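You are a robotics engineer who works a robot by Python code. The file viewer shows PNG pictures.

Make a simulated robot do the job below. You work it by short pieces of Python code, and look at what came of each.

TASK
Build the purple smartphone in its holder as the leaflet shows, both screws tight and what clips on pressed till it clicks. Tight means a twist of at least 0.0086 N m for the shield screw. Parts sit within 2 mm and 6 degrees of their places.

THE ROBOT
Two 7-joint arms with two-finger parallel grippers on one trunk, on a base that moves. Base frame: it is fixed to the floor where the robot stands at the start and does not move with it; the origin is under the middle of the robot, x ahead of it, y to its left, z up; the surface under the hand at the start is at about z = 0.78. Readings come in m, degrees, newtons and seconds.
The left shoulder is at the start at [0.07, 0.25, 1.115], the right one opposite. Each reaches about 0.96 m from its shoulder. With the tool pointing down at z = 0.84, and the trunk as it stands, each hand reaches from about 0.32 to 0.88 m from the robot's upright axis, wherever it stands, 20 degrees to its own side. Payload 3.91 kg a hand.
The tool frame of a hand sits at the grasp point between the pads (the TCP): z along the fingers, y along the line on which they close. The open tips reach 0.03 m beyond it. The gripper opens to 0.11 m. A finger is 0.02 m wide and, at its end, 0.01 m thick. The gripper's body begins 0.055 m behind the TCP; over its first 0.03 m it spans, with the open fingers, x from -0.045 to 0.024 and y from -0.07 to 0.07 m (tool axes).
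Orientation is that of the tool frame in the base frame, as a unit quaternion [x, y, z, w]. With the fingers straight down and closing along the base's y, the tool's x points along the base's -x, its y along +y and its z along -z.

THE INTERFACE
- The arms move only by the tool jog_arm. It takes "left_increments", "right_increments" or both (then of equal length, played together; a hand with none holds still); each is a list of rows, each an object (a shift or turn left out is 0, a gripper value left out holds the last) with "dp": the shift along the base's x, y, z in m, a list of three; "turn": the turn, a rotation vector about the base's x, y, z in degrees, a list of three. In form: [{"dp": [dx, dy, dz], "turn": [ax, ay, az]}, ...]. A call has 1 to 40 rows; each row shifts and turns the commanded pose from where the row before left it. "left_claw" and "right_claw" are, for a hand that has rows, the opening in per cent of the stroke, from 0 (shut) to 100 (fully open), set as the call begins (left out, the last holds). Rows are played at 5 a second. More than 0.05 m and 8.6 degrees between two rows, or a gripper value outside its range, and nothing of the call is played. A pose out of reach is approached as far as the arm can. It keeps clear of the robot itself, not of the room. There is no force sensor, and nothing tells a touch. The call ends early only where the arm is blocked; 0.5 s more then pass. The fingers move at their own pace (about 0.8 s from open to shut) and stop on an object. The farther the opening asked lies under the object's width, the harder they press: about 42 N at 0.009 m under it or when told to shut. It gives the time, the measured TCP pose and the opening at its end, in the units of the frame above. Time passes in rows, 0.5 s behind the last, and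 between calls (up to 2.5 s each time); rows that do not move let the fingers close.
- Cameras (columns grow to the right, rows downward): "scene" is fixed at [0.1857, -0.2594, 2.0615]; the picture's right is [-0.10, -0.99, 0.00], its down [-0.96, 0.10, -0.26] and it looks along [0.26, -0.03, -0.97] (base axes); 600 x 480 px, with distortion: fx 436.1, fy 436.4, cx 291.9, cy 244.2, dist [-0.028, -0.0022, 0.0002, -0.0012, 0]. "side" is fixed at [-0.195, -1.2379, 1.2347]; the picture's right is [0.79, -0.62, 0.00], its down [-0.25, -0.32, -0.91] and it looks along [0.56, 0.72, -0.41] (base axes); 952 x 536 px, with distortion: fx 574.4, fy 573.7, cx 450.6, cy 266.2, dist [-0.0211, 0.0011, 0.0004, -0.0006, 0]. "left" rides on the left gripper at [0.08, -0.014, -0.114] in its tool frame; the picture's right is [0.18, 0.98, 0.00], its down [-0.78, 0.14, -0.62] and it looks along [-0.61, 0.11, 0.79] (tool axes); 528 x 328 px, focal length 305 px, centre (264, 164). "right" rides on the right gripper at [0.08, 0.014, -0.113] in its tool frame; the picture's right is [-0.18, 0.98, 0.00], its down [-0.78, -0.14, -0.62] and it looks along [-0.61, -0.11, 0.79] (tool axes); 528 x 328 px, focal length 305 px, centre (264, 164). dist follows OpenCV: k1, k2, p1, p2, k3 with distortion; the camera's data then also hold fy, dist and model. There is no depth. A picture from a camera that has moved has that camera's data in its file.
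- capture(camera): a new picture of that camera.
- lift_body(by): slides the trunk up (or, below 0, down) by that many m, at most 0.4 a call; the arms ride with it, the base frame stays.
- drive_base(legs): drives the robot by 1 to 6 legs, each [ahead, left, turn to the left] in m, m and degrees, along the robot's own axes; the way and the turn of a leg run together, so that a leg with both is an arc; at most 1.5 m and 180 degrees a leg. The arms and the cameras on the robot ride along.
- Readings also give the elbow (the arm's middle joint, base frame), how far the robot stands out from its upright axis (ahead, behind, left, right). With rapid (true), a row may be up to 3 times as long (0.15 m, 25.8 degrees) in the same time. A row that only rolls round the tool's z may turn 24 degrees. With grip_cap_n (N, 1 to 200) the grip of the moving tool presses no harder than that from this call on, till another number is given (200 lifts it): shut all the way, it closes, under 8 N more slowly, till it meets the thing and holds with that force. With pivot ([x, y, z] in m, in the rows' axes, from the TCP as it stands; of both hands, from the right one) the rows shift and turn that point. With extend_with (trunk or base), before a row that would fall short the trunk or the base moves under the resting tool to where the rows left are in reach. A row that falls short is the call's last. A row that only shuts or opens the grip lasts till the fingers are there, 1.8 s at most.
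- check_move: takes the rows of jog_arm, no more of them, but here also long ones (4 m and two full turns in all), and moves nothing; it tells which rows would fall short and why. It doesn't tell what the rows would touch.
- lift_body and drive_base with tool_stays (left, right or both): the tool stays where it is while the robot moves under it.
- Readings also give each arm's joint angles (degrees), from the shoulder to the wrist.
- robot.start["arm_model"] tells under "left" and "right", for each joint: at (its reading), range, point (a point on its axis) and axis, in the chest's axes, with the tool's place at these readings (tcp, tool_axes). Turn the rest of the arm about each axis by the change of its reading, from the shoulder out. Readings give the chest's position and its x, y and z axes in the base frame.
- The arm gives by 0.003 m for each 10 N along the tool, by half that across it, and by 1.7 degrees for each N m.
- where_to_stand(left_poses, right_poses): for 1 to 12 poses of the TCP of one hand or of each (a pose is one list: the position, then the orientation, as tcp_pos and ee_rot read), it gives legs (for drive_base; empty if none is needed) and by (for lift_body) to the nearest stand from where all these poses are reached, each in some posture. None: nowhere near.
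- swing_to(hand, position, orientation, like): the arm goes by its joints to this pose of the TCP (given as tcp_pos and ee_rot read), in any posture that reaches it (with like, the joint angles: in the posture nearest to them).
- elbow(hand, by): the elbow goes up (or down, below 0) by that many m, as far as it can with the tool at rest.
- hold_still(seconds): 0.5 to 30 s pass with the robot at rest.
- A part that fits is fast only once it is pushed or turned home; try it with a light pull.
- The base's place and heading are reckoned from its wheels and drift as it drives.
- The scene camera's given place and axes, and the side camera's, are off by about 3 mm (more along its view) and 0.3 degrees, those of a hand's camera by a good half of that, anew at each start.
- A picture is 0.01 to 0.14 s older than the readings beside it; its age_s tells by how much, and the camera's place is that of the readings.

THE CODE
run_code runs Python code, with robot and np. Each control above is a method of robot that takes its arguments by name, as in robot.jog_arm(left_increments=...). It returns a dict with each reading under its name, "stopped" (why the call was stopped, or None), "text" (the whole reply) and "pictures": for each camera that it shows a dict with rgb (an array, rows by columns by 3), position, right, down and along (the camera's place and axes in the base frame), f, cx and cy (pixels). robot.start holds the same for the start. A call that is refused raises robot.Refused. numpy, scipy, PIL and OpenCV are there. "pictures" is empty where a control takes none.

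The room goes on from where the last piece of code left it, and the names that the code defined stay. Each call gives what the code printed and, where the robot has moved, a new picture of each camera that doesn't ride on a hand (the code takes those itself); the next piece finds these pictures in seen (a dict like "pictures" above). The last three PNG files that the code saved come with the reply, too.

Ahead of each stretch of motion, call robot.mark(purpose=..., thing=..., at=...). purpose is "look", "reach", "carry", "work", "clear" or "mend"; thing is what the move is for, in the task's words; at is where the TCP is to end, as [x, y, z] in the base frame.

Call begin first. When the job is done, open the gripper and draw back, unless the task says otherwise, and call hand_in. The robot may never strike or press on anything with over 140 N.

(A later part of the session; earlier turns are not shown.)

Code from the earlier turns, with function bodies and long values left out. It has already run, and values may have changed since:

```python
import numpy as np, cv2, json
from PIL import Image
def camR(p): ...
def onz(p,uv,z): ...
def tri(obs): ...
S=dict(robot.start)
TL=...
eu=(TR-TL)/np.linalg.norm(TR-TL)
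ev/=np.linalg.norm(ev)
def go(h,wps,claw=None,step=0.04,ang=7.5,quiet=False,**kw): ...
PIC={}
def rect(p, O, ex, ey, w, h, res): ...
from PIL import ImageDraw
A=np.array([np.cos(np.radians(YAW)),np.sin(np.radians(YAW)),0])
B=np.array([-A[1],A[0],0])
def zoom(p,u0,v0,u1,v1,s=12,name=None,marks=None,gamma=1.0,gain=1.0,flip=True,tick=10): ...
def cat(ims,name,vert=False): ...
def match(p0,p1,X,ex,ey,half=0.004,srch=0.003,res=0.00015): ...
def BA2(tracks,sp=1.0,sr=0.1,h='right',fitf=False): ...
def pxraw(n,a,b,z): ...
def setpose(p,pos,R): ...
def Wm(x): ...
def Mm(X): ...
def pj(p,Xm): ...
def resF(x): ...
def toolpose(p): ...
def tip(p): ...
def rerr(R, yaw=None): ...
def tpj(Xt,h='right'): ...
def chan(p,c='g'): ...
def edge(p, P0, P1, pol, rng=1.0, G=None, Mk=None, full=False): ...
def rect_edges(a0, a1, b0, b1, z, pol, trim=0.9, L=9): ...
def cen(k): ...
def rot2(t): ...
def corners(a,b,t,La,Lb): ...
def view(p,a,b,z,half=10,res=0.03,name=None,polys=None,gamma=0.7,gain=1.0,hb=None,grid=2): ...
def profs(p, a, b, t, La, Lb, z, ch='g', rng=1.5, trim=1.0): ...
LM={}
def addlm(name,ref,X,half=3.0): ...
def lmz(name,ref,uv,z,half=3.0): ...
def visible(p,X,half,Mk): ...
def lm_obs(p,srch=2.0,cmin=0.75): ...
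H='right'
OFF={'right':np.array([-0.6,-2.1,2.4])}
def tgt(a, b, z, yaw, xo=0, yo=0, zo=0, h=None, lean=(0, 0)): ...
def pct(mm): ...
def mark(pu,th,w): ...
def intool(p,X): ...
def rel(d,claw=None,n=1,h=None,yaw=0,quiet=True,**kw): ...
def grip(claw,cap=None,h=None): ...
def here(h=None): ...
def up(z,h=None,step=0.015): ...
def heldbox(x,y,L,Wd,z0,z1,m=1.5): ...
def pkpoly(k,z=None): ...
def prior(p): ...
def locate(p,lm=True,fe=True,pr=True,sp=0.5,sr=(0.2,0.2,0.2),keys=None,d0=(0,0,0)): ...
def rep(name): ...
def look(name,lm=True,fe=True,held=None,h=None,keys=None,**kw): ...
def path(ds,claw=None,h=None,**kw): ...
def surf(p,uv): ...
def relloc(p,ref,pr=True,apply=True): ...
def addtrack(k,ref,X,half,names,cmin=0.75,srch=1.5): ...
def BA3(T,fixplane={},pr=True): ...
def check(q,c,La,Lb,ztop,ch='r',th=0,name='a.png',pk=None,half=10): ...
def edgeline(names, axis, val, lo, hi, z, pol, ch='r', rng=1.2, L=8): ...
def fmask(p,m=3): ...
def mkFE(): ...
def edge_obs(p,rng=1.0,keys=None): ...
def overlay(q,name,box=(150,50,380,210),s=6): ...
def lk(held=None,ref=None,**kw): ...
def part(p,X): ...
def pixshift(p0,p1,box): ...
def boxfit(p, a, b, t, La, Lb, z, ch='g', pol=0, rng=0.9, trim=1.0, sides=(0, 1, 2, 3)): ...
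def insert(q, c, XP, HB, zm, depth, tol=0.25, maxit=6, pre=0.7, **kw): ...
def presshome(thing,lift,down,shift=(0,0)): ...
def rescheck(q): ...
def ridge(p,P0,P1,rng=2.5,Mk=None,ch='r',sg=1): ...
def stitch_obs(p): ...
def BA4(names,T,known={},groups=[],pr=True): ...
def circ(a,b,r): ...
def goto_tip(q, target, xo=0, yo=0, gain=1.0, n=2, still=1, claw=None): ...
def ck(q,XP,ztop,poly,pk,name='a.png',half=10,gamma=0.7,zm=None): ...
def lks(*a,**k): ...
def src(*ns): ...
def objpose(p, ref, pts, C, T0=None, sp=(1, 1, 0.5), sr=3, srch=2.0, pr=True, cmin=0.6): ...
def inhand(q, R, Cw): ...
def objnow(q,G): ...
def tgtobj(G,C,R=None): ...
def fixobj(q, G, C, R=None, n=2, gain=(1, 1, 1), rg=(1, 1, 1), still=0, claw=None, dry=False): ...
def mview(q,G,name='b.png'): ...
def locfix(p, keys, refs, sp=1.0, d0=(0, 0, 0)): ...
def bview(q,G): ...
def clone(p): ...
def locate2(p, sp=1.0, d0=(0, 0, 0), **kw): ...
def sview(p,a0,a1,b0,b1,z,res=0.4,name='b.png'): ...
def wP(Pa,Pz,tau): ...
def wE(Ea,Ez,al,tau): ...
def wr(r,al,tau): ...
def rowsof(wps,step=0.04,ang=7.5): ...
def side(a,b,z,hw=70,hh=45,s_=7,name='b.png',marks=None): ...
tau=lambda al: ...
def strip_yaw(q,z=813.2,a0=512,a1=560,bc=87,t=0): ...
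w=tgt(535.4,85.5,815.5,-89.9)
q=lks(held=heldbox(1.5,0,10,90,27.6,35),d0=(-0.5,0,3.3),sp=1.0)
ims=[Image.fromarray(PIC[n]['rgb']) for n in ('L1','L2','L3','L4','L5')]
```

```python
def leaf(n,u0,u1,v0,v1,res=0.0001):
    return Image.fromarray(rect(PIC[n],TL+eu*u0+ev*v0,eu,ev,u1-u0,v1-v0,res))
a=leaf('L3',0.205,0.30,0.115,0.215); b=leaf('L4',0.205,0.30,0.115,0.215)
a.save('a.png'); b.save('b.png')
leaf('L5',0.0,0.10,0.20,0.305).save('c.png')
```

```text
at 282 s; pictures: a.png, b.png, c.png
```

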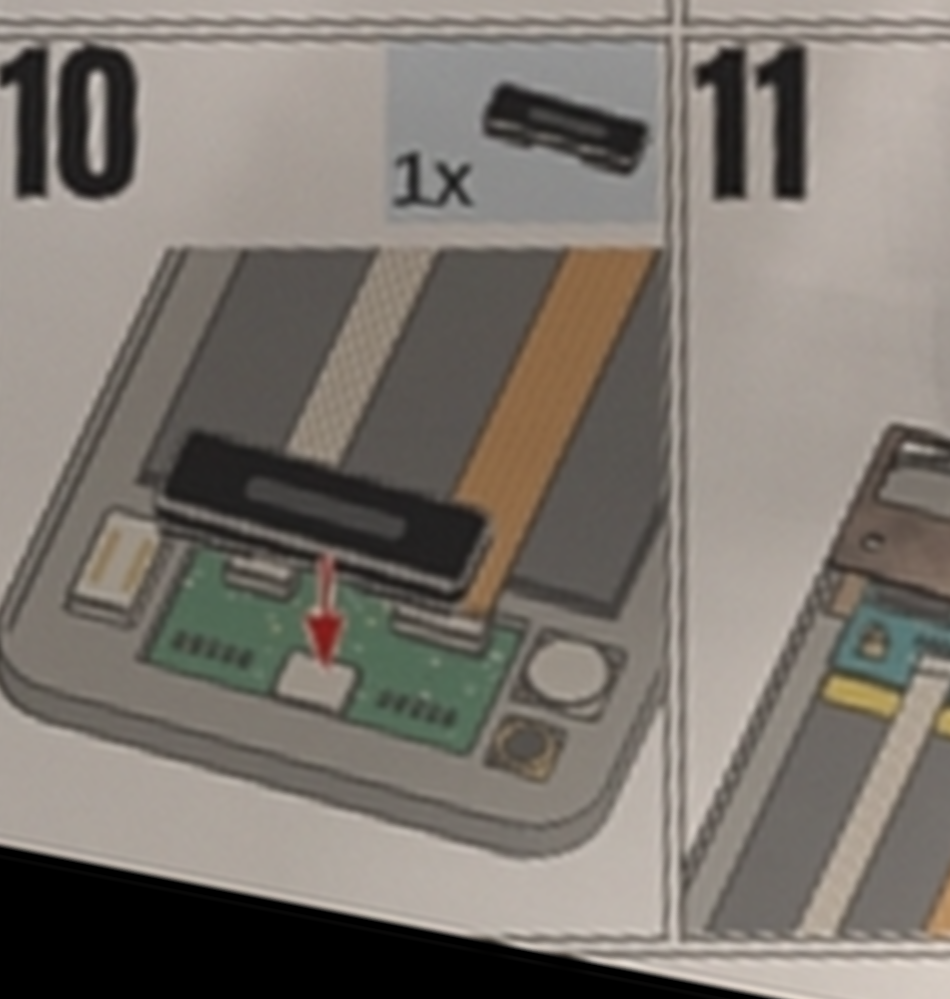

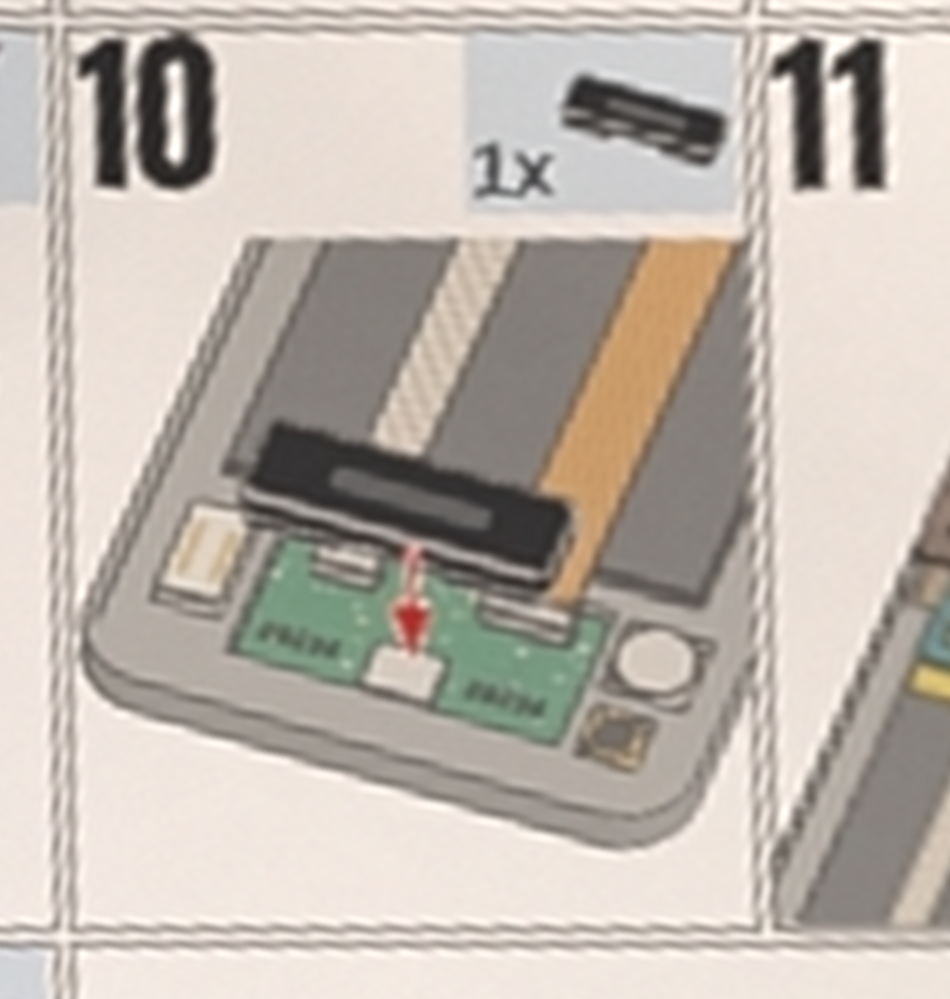

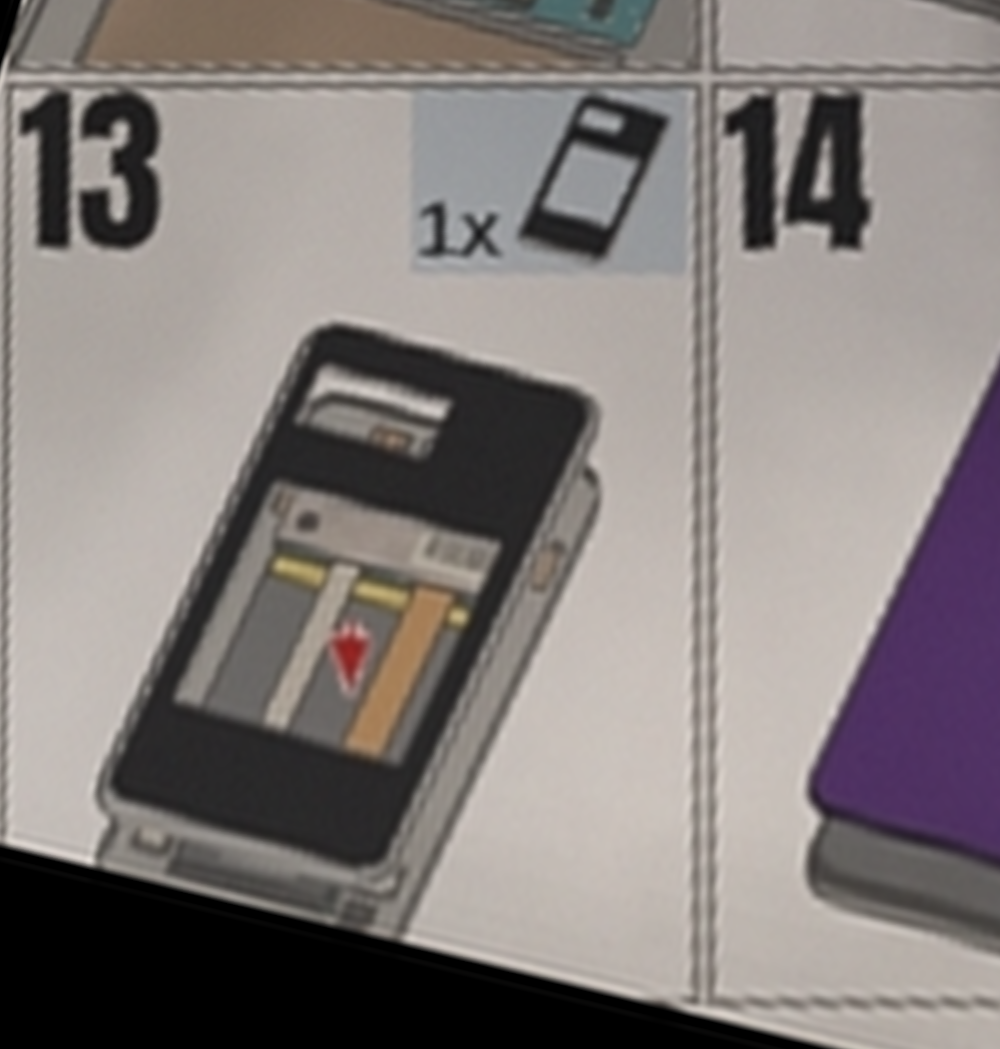

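```python
mark('clear','white flex cable',tgt(520,60,835,-90))
go(H,[up(818,step=0.005),tgt(520,60,835,-90)],claw=pct(76))
q=lks(held=None)
view(q,535.4,78,812,half=75,hb=40,res=0.14,grid=5,name='b.png')
zoom(q,100,0,428,220,3,'a.png',tick=50)
strip_yaw(q,z=811.8,t=0,a1=552)
```

```text
right t 283.5 pos [ 0.5197 -0.0633  0.8634] err mm [ 1.4  1.2 -0.6] rot err [-0.12  0.34  0.15] gap 0.0756 stopped None
  p148 tip [520.54  60.93 834.75] yaw,lean [-90.    -0.42  -0.92] slack [ 0.54  0.93 -0.25] lm 16 edges 38 res 0.46
 strip yaw 0.02 b 86.77 [7.2 7.  7.1 7.  7. ]
at 284 s; pictures: scene, side, b.png, a.png
```

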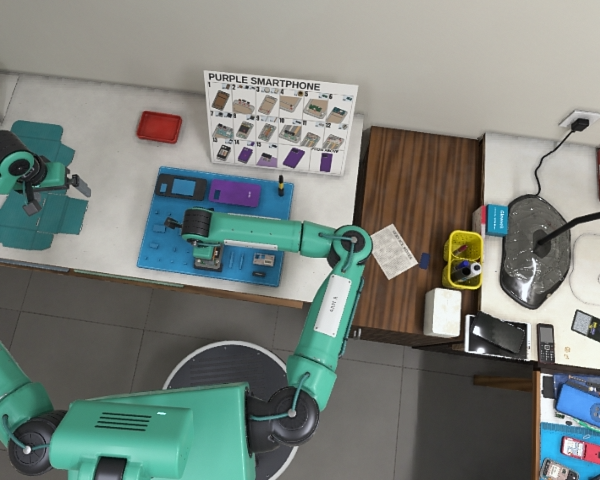

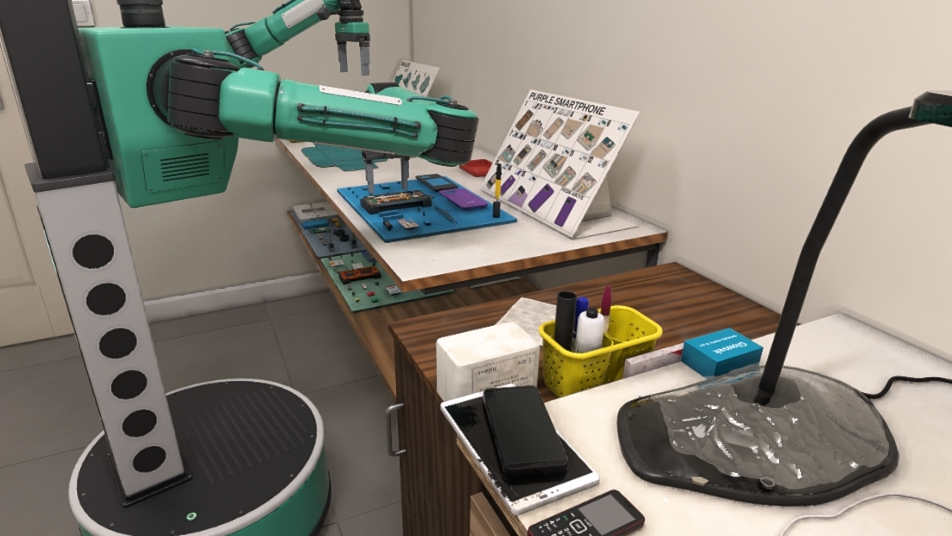

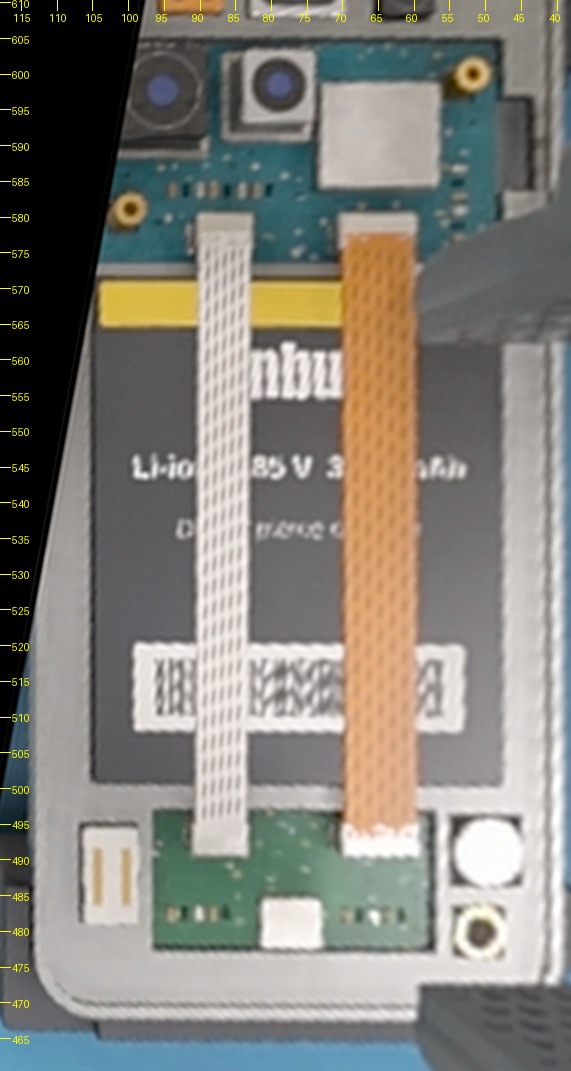

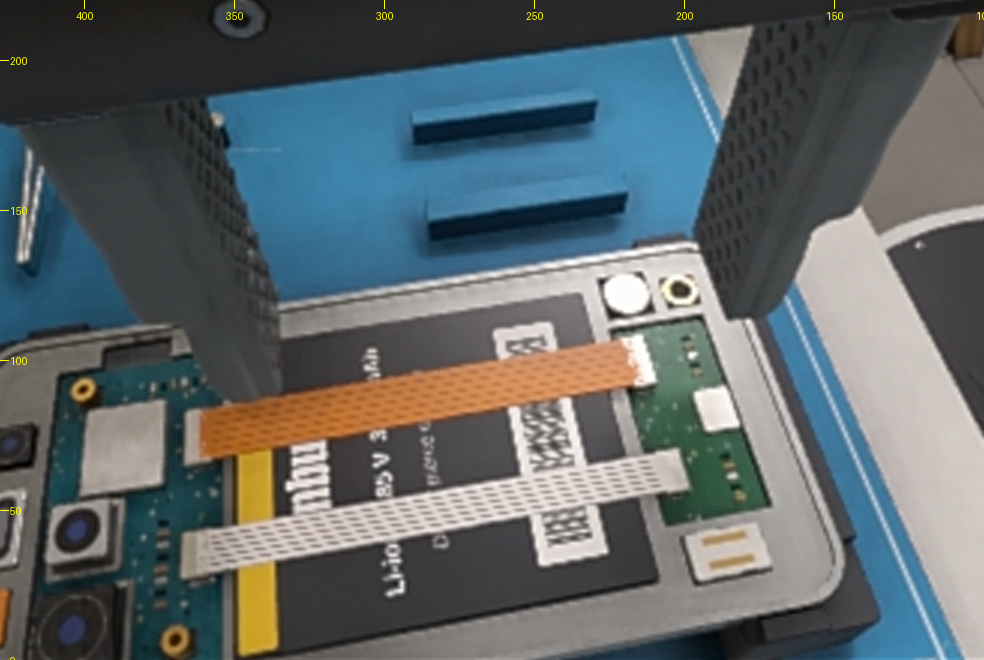

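```python
q148=q
OFF[H]=np.array([2.3,-0.5,1.0])
w=tgt(472,-77,813,-90)
mark('reach','loudspeaker',tgt(472,-77,799,-90))
go(H,[tgt(480,-50,826,-90),w+(0.02,)],claw=pct(26))
q=lks(held=None)
zoom(q,0,0,528,328,2,'a.png',tick=50)
view(q,474,-77,800,half=25,hb=32,res=0.07,grid=5,name='b.png')
```

```text
right t 286.2 pos [ 0.4398 -0.1855  0.8425] err mm [1.9 0.8 0.5] rot err [-0.28  0.36  0.15] gap 0.0253 stopped None
  p149 tip [471.45 -76.65 813.28] yaw,lean [-89.87   0.06  -0.07] slack [-0.55  0.35  0.28] lm 5 edges 0 res 0.33
at 287 s; pictures: scene, side, a.png, b.png
```

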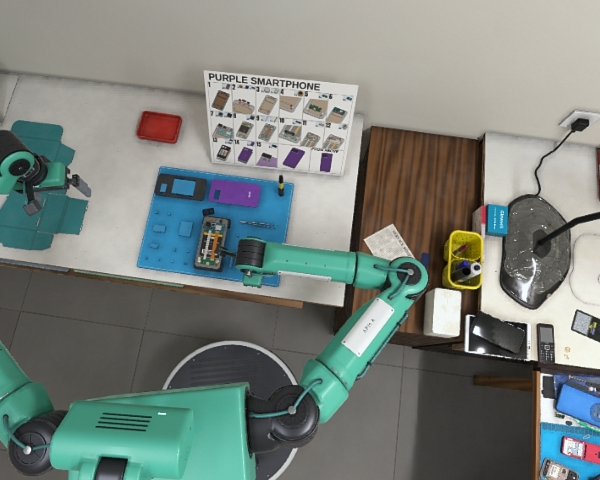

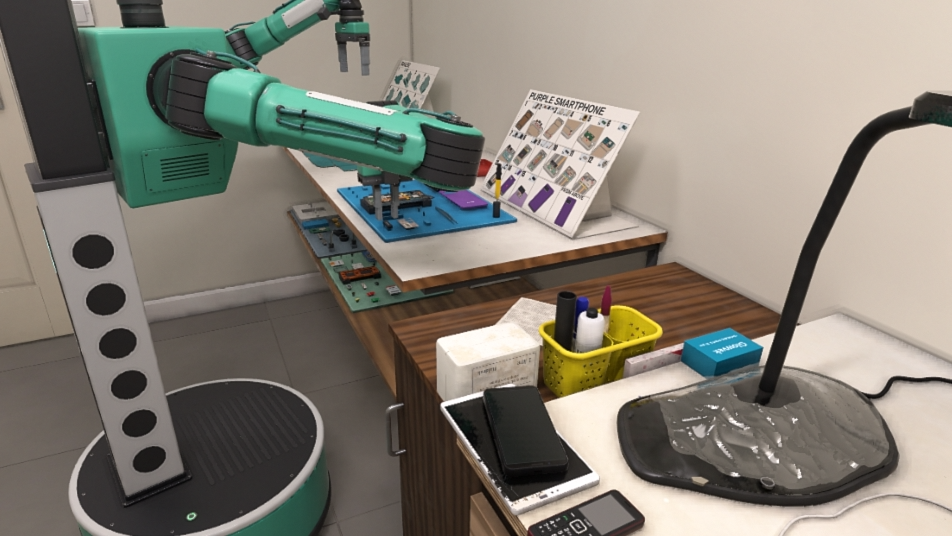

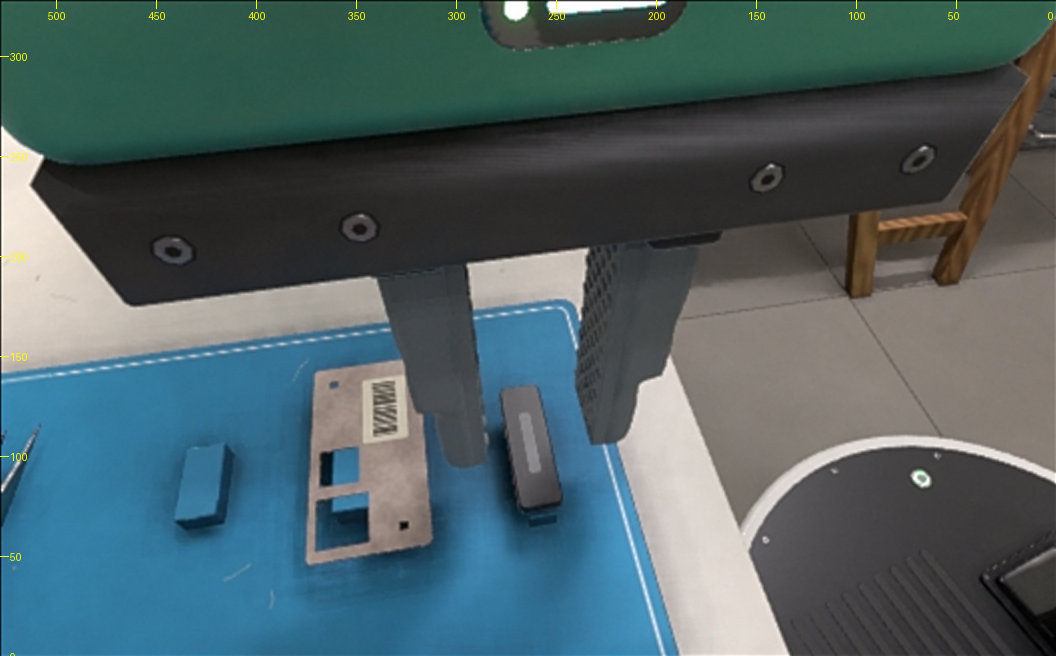

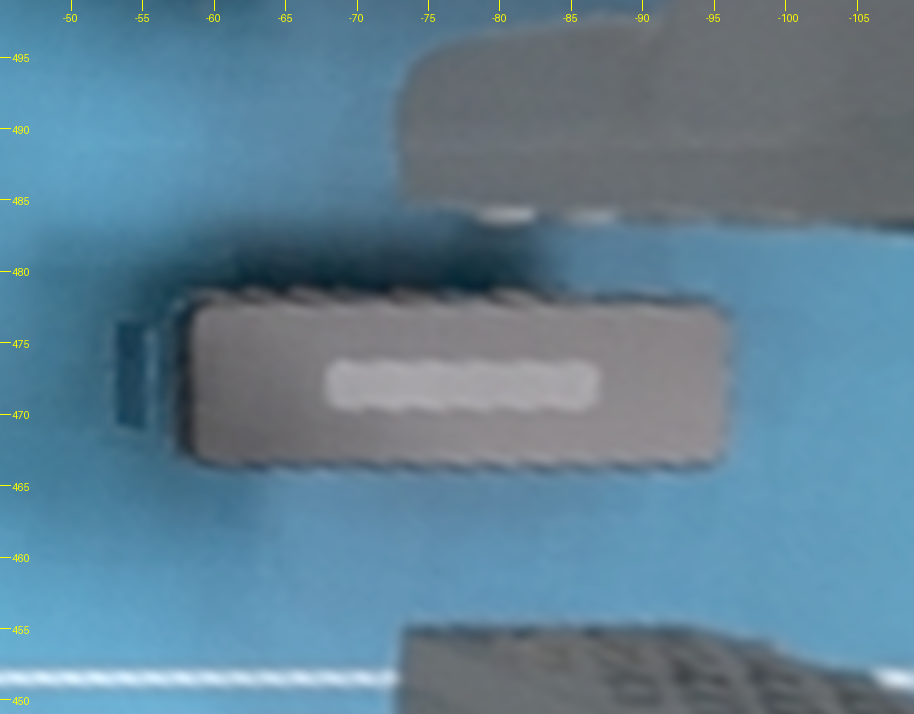

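```python
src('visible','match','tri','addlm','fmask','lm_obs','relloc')
def seenin(X,names=None):
    out=[]
    for n,p in PIC.items():
        if names and n not in names: continue
        if 'cmd' not in p or n[0]=='L': continue
        try:
            uv=pj(p,np.array(X,float))
            if 12<uv[0]<516 and 8<uv[1]<200 and not fmask(p,3)[int(uv[1]),int(uv[0])] and ((Wm(np.array(X,float))-p['position'])@camR(p))[2]>0: out.append(n)
        except Exception as e: pass
    return out
print(seenin((472,-77,800)))
```

```text
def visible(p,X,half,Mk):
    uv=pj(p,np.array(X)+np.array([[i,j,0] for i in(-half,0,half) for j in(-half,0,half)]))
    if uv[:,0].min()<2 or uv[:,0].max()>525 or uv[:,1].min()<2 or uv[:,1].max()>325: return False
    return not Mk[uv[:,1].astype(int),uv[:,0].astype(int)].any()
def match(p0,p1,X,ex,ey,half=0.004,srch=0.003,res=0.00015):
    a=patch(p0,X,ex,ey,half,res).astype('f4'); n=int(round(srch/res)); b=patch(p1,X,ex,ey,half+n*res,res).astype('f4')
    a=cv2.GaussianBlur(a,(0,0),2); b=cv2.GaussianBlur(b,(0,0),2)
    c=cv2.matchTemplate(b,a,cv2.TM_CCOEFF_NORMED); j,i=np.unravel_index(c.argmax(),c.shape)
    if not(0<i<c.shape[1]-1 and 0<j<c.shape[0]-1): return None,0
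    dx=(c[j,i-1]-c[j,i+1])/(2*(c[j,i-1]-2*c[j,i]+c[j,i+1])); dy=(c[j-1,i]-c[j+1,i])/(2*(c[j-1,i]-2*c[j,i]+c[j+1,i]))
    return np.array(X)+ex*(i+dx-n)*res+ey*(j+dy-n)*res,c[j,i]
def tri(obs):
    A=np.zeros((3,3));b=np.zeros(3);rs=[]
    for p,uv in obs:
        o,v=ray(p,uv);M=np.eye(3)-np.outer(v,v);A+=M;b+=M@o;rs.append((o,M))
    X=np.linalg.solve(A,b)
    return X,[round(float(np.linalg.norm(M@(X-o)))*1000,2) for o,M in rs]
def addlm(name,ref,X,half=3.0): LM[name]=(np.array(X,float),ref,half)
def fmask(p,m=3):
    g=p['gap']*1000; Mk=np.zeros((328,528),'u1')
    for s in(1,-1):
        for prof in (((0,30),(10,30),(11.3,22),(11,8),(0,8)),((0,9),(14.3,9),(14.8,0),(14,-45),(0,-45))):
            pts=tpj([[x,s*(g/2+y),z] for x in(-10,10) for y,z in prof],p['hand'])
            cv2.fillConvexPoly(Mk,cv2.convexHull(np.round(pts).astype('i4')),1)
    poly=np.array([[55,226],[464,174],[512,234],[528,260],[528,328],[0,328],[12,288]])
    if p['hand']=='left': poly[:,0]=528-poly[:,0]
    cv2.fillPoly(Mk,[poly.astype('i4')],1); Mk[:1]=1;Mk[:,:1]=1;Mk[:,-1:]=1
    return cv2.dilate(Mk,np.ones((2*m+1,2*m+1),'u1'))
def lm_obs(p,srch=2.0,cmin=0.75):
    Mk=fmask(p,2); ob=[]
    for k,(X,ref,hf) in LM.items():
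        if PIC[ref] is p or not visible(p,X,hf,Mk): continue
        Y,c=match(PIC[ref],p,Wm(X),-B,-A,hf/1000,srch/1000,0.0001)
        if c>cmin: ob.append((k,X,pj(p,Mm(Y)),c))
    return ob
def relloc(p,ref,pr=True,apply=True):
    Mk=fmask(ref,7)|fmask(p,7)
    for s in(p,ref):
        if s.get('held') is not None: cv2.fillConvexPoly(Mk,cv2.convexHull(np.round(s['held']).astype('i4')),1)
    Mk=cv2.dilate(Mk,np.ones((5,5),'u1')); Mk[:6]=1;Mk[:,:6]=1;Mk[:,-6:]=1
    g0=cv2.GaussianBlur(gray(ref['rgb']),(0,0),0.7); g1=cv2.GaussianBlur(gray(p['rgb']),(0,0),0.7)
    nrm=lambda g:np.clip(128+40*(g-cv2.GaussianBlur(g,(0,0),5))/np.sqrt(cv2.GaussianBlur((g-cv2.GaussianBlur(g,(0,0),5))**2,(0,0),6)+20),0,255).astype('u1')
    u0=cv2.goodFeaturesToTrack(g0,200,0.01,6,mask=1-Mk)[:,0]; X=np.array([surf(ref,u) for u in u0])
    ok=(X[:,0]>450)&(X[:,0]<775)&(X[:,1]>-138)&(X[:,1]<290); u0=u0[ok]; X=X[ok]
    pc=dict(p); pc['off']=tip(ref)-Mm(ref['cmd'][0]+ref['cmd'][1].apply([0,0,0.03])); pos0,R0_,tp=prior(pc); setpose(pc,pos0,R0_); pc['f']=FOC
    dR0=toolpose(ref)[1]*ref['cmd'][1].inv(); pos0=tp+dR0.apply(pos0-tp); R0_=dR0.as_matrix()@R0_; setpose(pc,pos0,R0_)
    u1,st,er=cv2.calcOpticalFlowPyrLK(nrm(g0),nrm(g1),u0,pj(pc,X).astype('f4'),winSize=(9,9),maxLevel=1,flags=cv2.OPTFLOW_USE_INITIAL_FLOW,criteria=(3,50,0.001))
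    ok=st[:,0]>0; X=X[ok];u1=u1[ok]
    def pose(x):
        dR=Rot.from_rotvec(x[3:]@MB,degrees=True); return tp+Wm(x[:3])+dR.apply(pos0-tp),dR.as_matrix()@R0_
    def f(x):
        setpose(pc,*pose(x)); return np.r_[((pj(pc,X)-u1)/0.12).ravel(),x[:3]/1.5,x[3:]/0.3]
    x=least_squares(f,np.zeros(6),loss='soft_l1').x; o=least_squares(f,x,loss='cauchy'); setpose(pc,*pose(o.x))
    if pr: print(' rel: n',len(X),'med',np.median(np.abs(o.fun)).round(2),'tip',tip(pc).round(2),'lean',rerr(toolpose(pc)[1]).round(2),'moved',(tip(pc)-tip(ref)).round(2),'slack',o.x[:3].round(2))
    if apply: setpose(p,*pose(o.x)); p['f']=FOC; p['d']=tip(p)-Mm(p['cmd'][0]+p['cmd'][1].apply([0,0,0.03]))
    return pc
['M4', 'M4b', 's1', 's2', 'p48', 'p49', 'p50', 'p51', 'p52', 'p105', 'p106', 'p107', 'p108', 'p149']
at 287 s; pictures: none, as the robot has not moved
```

```python
ns=['M4','s1','p48','p50','p105','p107','p149']
ims=[]
for n in ns:
    p=PIC[n]; print(n,Mm(p['position']).round(1),len(p.get('lo',[])),len(p.get('eo',[])))
    ims.append(view(p,472,-77,800,half=13,hb=26,res=0.1,grid=5,gamma=0.6))
cat([cat(ims[0:2],'a.png'),cat(ims[2:4],'a.png'),cat(ims[4:6],'a.png'),ims[6]],'a.png',vert=True)
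```

```text
M4 [575.6 -30.7 953.4] 0 0
s1 [553.8 -30.1 937.2] 0 0
p48 [405.6  65.3 955.4] 8 52
p50 [405.4  65.6 955.3] 7 52
p105 [425.2  -1.2 945.9] 4 30
p107 [425.8  -3.5 940.2] 14 25
p149 [486.9   2.8 956.7] 5 0
at 287 s; pictures: a.png
```

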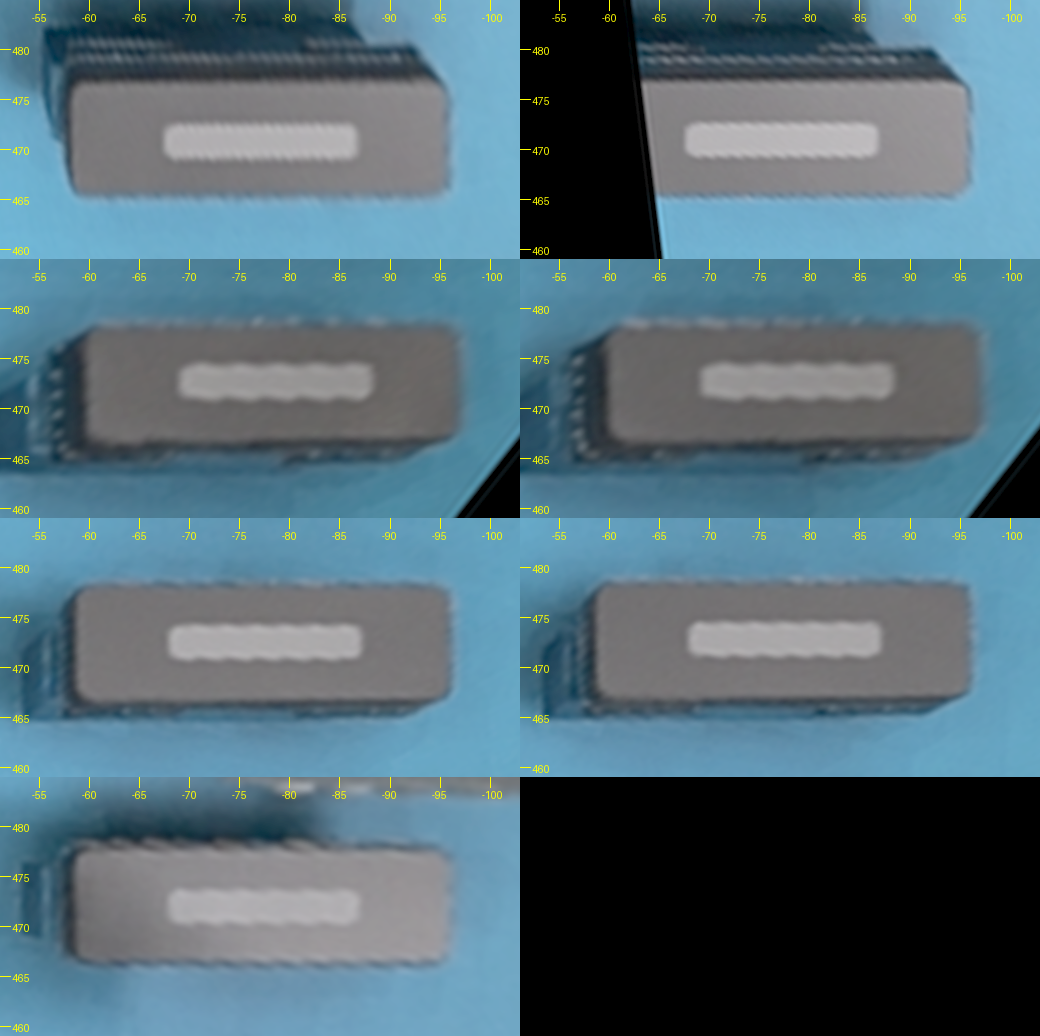

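```python
def triX(X,ref,names,half=6,srch=3,pr=True):
    X=np.array(X,float); p0=PIC[ref]; uv0=pj(p0,X)
    for it in range(3):
        obs=[(p0,uv0)]; used=[]
        for n in names:
            if n==ref: continue
            Y,c=match(p0,PIC[n],Wm(X),-B,-A,half/1000,srch/1000,0.0001)
            if c>0.6: obs.append((PIC[n],pj(PIC[n],Mm(Y)))); used.append((n,round(float(c),2)))
        Xw,res_=tri(obs); Xn=Mm(Xw); X=Mm(onz(p0,uv0,Xn[2]/1000))
    if pr: print(Xn.round(2),used,res_)
    return Xn
Xs_=triX((472.1,-77.4,800),'p149',['M4','s1','p48','p50','p105','p107'],half=11)
Xs_=triX((472.1,-70,800),'p149',['M4','s1','p48','p50','p105','p107'],half=4.5)
Xs_=triX((472.1,-85,800),'p149',['M4','s1','p48','p50','p105','p107'],half=4.5)
view(PIC['M4'],474,-77,801.3,half=11,hb=24,res=0.045,grid=2,gamma=0.5,name='a.png')
view(PIC['p107'],472,-77,801.3,half=11,hb=24,res=0.045,grid=2,gamma=0.5,name='b.png')
```

```text
[472.19 -76.85 801.45] [('M4', 0.86), ('s1', 0.89)] [0.18, 0.04, 0.18]
[472.12 -69.21 801.87] [('M4', 0.95), ('s1', 0.96), ('p48', 0.93), ('p50', 0.93), ('p105', 0.94), ('p107', 0.94)] [0.17, 0.12, 0.08, 0.24, 0.31, 0.13, 0.2]
[472.2  -84.16 801.88] [('M4', 0.95), ('s1', 0.94), ('p48', 0.97), ('p50', 0.97), ('p105', 0.97), ('p107', 0.97)] [0.2, 0.08, 0.09, 0.25, 0.31, 0.11, 0.2]
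at 287 s; pictures: a.png, b.png
```

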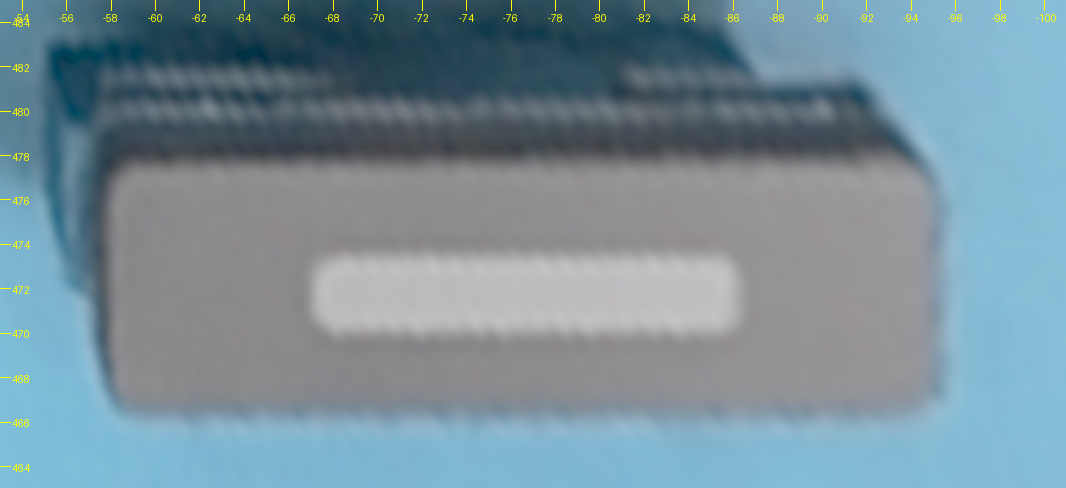

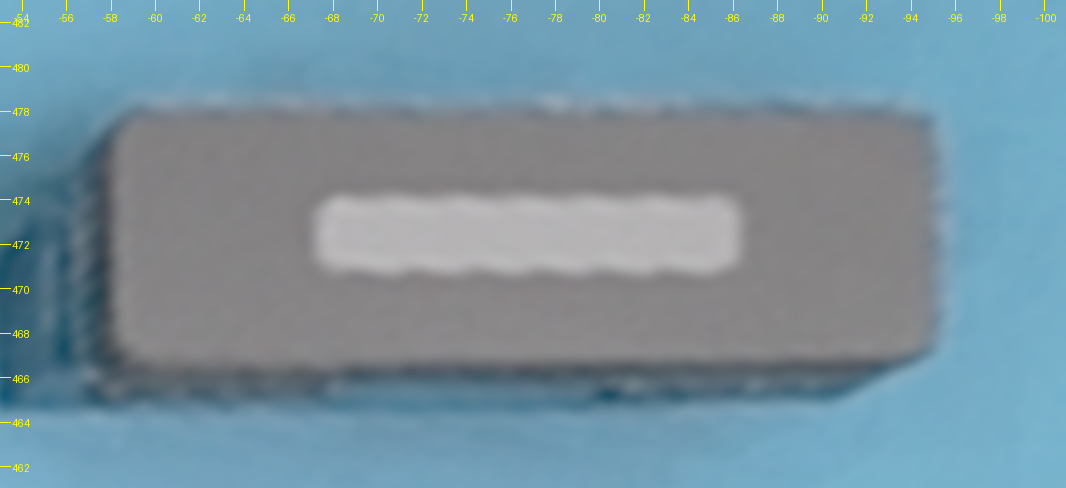

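```python
I=leaf('L3',0.205,0.275,0.153,0.203,0.00006); D=ImageDraw.Draw(I)
for x in range(0,I.width,100): D.line([(x,0),(x,8)],fill=(255,255,0)); D.text((x+2,8),str(x),fill=(255,255,0))
for y in range(0,I.height,100): D.line([(0,y),(8,y)],fill=(255,255,0)); D.text((10,y),str(y),fill=(255,255,0))
I.save('a.png'); LF10=I
I=leaf('L5',0.005,0.05,0.272,0.298,0.00004); I.save('b.png')
view(q148,488,76,810.05,half=22,hb=40,res=0.07,grid=2,name='c.png')
```

```text
at 287 s; pictures: a.png, b.png, c.png
```

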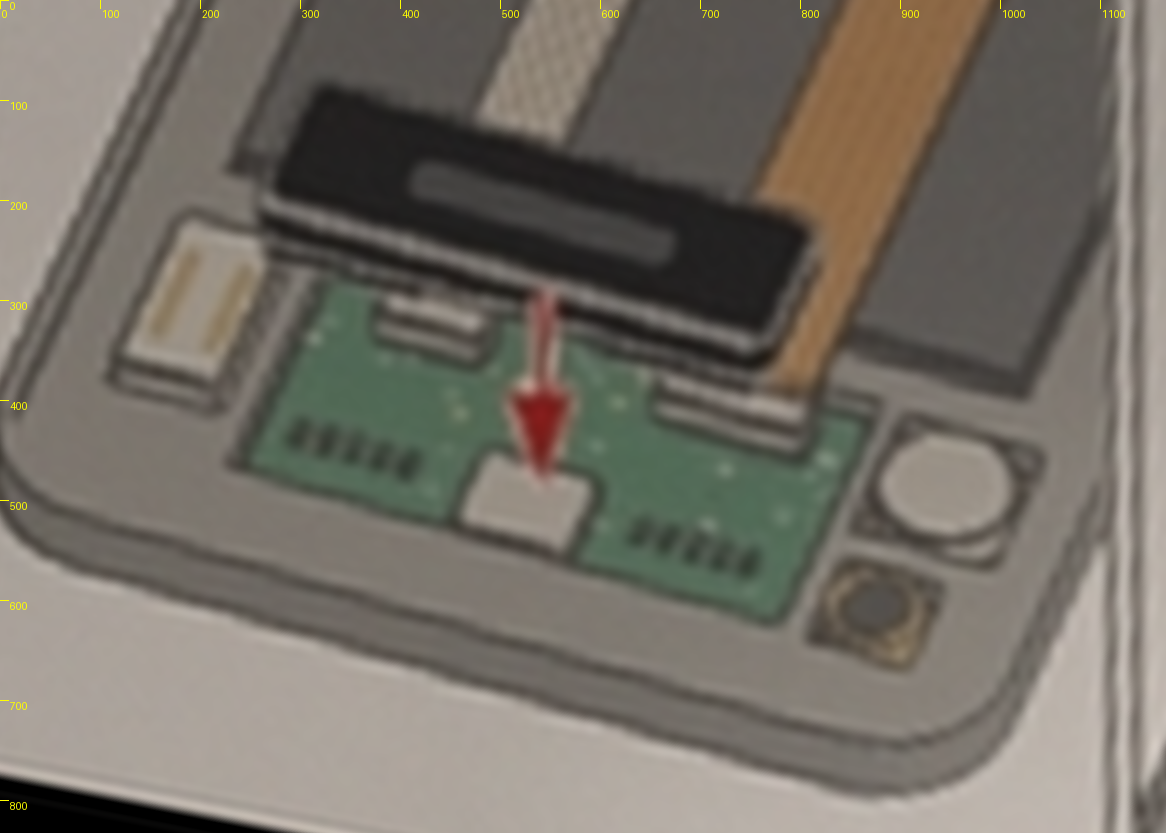

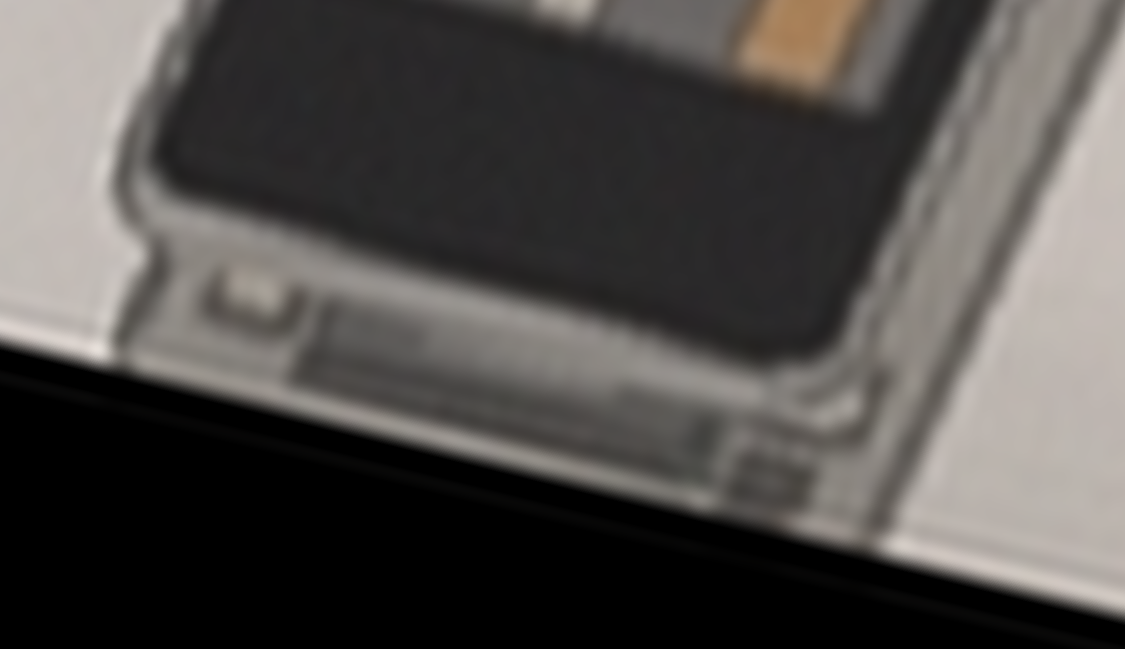

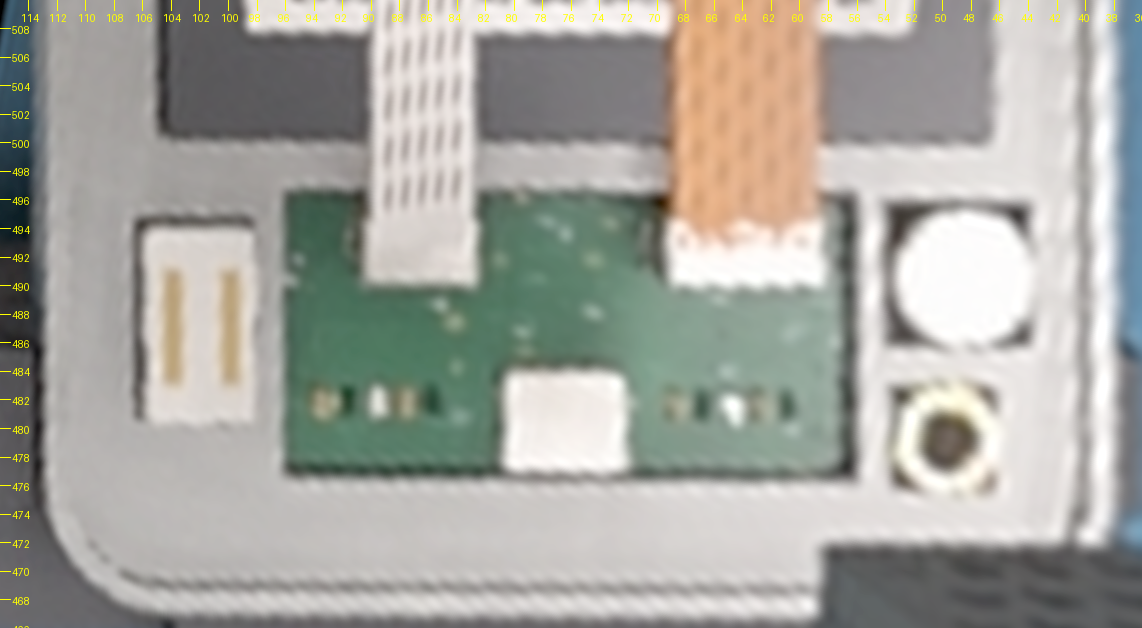

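```python
addlm('spk1','p149',(472.12,-69.21,801.87),3.0); addlm('spk2','p149',(472.2,-84.16,801.88),3.0)
SPK0=np.array([472.15,-76.68,801.87])
goto_tip(q,[472.15,-76.7,801.0],n=3,claw=pct(18))
q=lks(held=None,d0=q['d']-OFF[H])
view(q,472,-77,801.87,half=22,hb=26,res=0.06,grid=2,name='b.png'); print(S['right_finger_gap'])
```

```text
p150 tip [472.23 -76.53 801.1 ] yaw,lean [-89.89   0.04  -0.02] slack [-0.47  0.52  0.38] lm 7 edges 0 res 0.27
0.0184
at 288 s; pictures: scene, side, b.png
```

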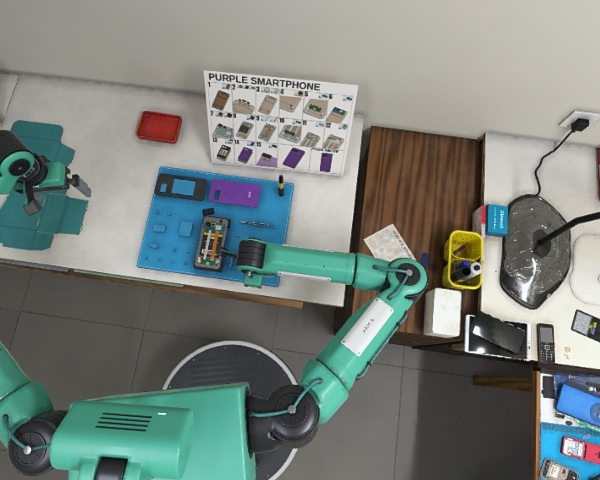

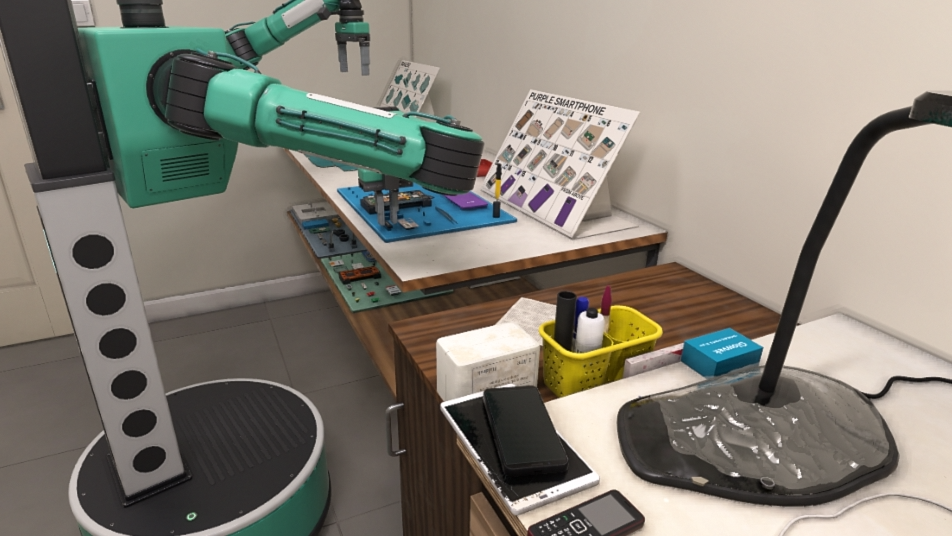

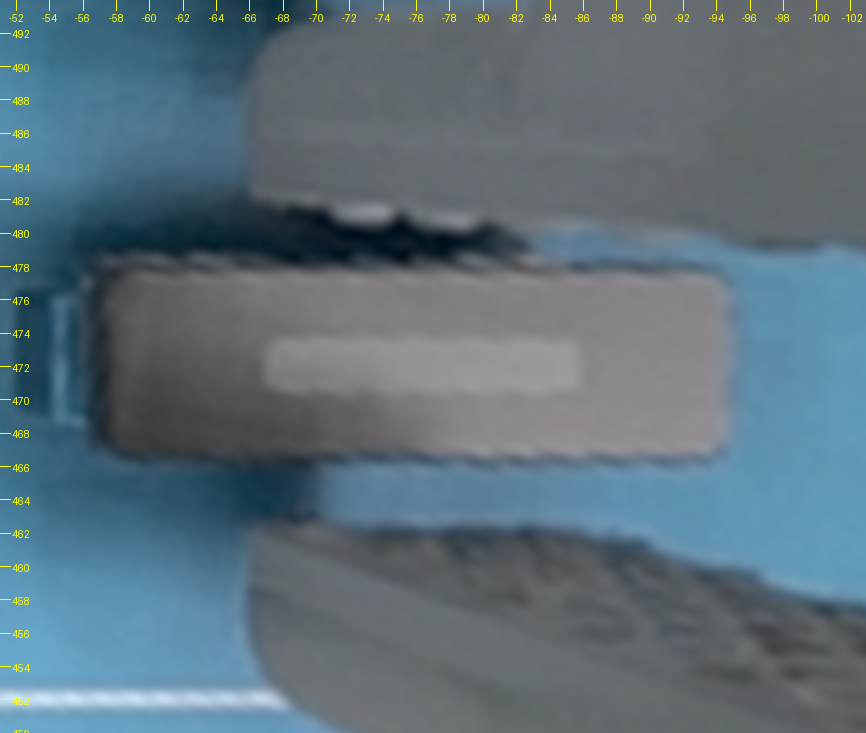

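```python
for k in ('spk1','spk2'): LM.pop(k)
path([(0,0,-1.4),(0,0,0)])
qa=lk(held=None,d0=q['d']-OFF[H])
grip(pct(9.8),10)
q=lk(held=None,d0=q['d']-OFF[H])
cat([view(p,472,-77,801.87,half=14,hb=26,res=0.06,grid=2) for p in (qa,q)],'b.png',vert=True)
```

```text
p151 tip [472.03 -76.29 799.9 ] yaw,lean [-89.95   0.06  -0.06] slack [-0.67  0.76  0.58] lm 5 edges 0 res 0.26
 gap 0.0114 t 289.9
  p152 tip [472.66 -76.85 799.64] yaw,lean [-89.9   -0.04  -0.05] slack [-0.05  0.2   0.32] lm 5 edges 0 res 0.32
at 290 s; pictures: scene, side, b.png
```

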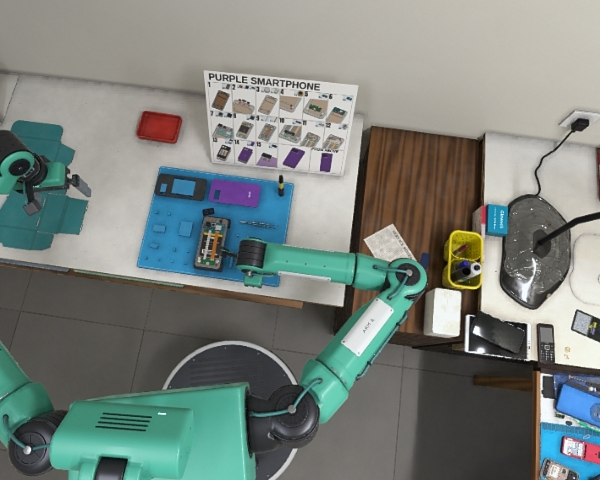

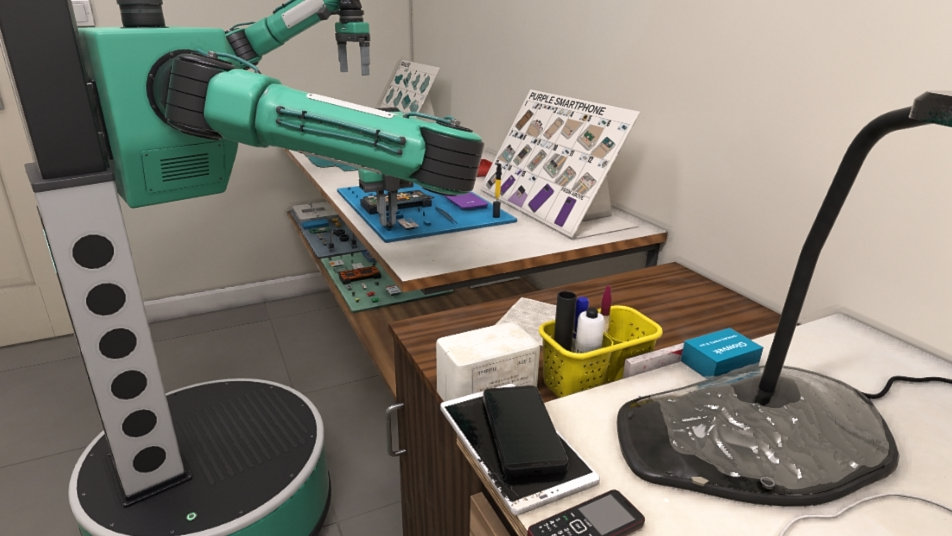

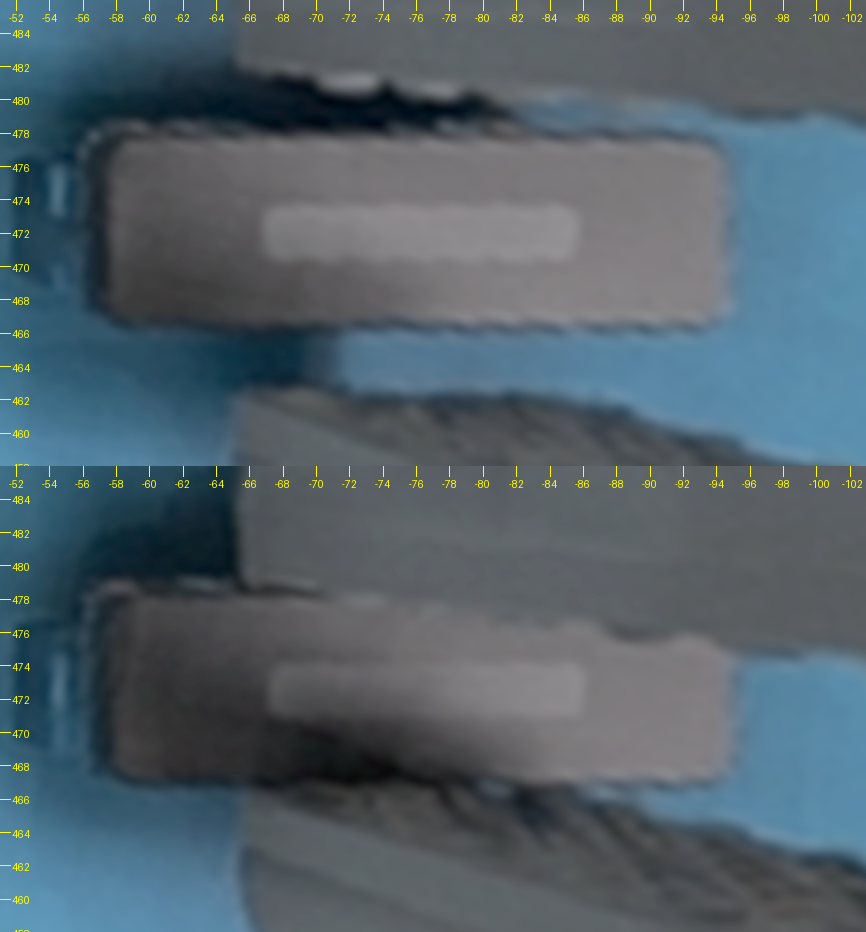

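```python
XSP=np.array([0.3,0,27.8]); qsp=q
OFF[H]=np.array([2.3,-0.3,2.0])
w=tgt(483.6,75.9,816.8,-90,0.3,0)
mark('carry','loudspeaker',tgt(483.6,75.9,812.2,-90,0.3,0))
go(H,[up(808,step=0.008),tgt(475,-45,823,-90),tgt(483,65,823,-90),w+(0.006,)])
HSP=heldbox(0.3,0,38,12,27.8,34)
q=lks(held=HSP)
print(part(q,XSP),S['right_finger_gap'])
view(q,484,76,part(q,XSP)[2],half=24,hb=36,res=0.07,grid=2,name='b.png')
zoom(q,100,0,428,220,3,'a.png',tick=50)
```

```text
right t 291.8 pos [ 0.4853 -0.0395  0.8448] err mm [-0.2  1.6  0. ] rot err [-0.05  0.25  0.24] gap 0.0114 stopped None
  p153 tip [482.33  76.2  815.85] yaw,lean [-89.51   0.93  -0.12] slack [-1.27  0.6  -0.95] lm 9 edges 23 res 0.39
[482.2916  76.5018 818.0526] 0.0114
at 292 s; pictures: scene, side, b.png, a.png
```

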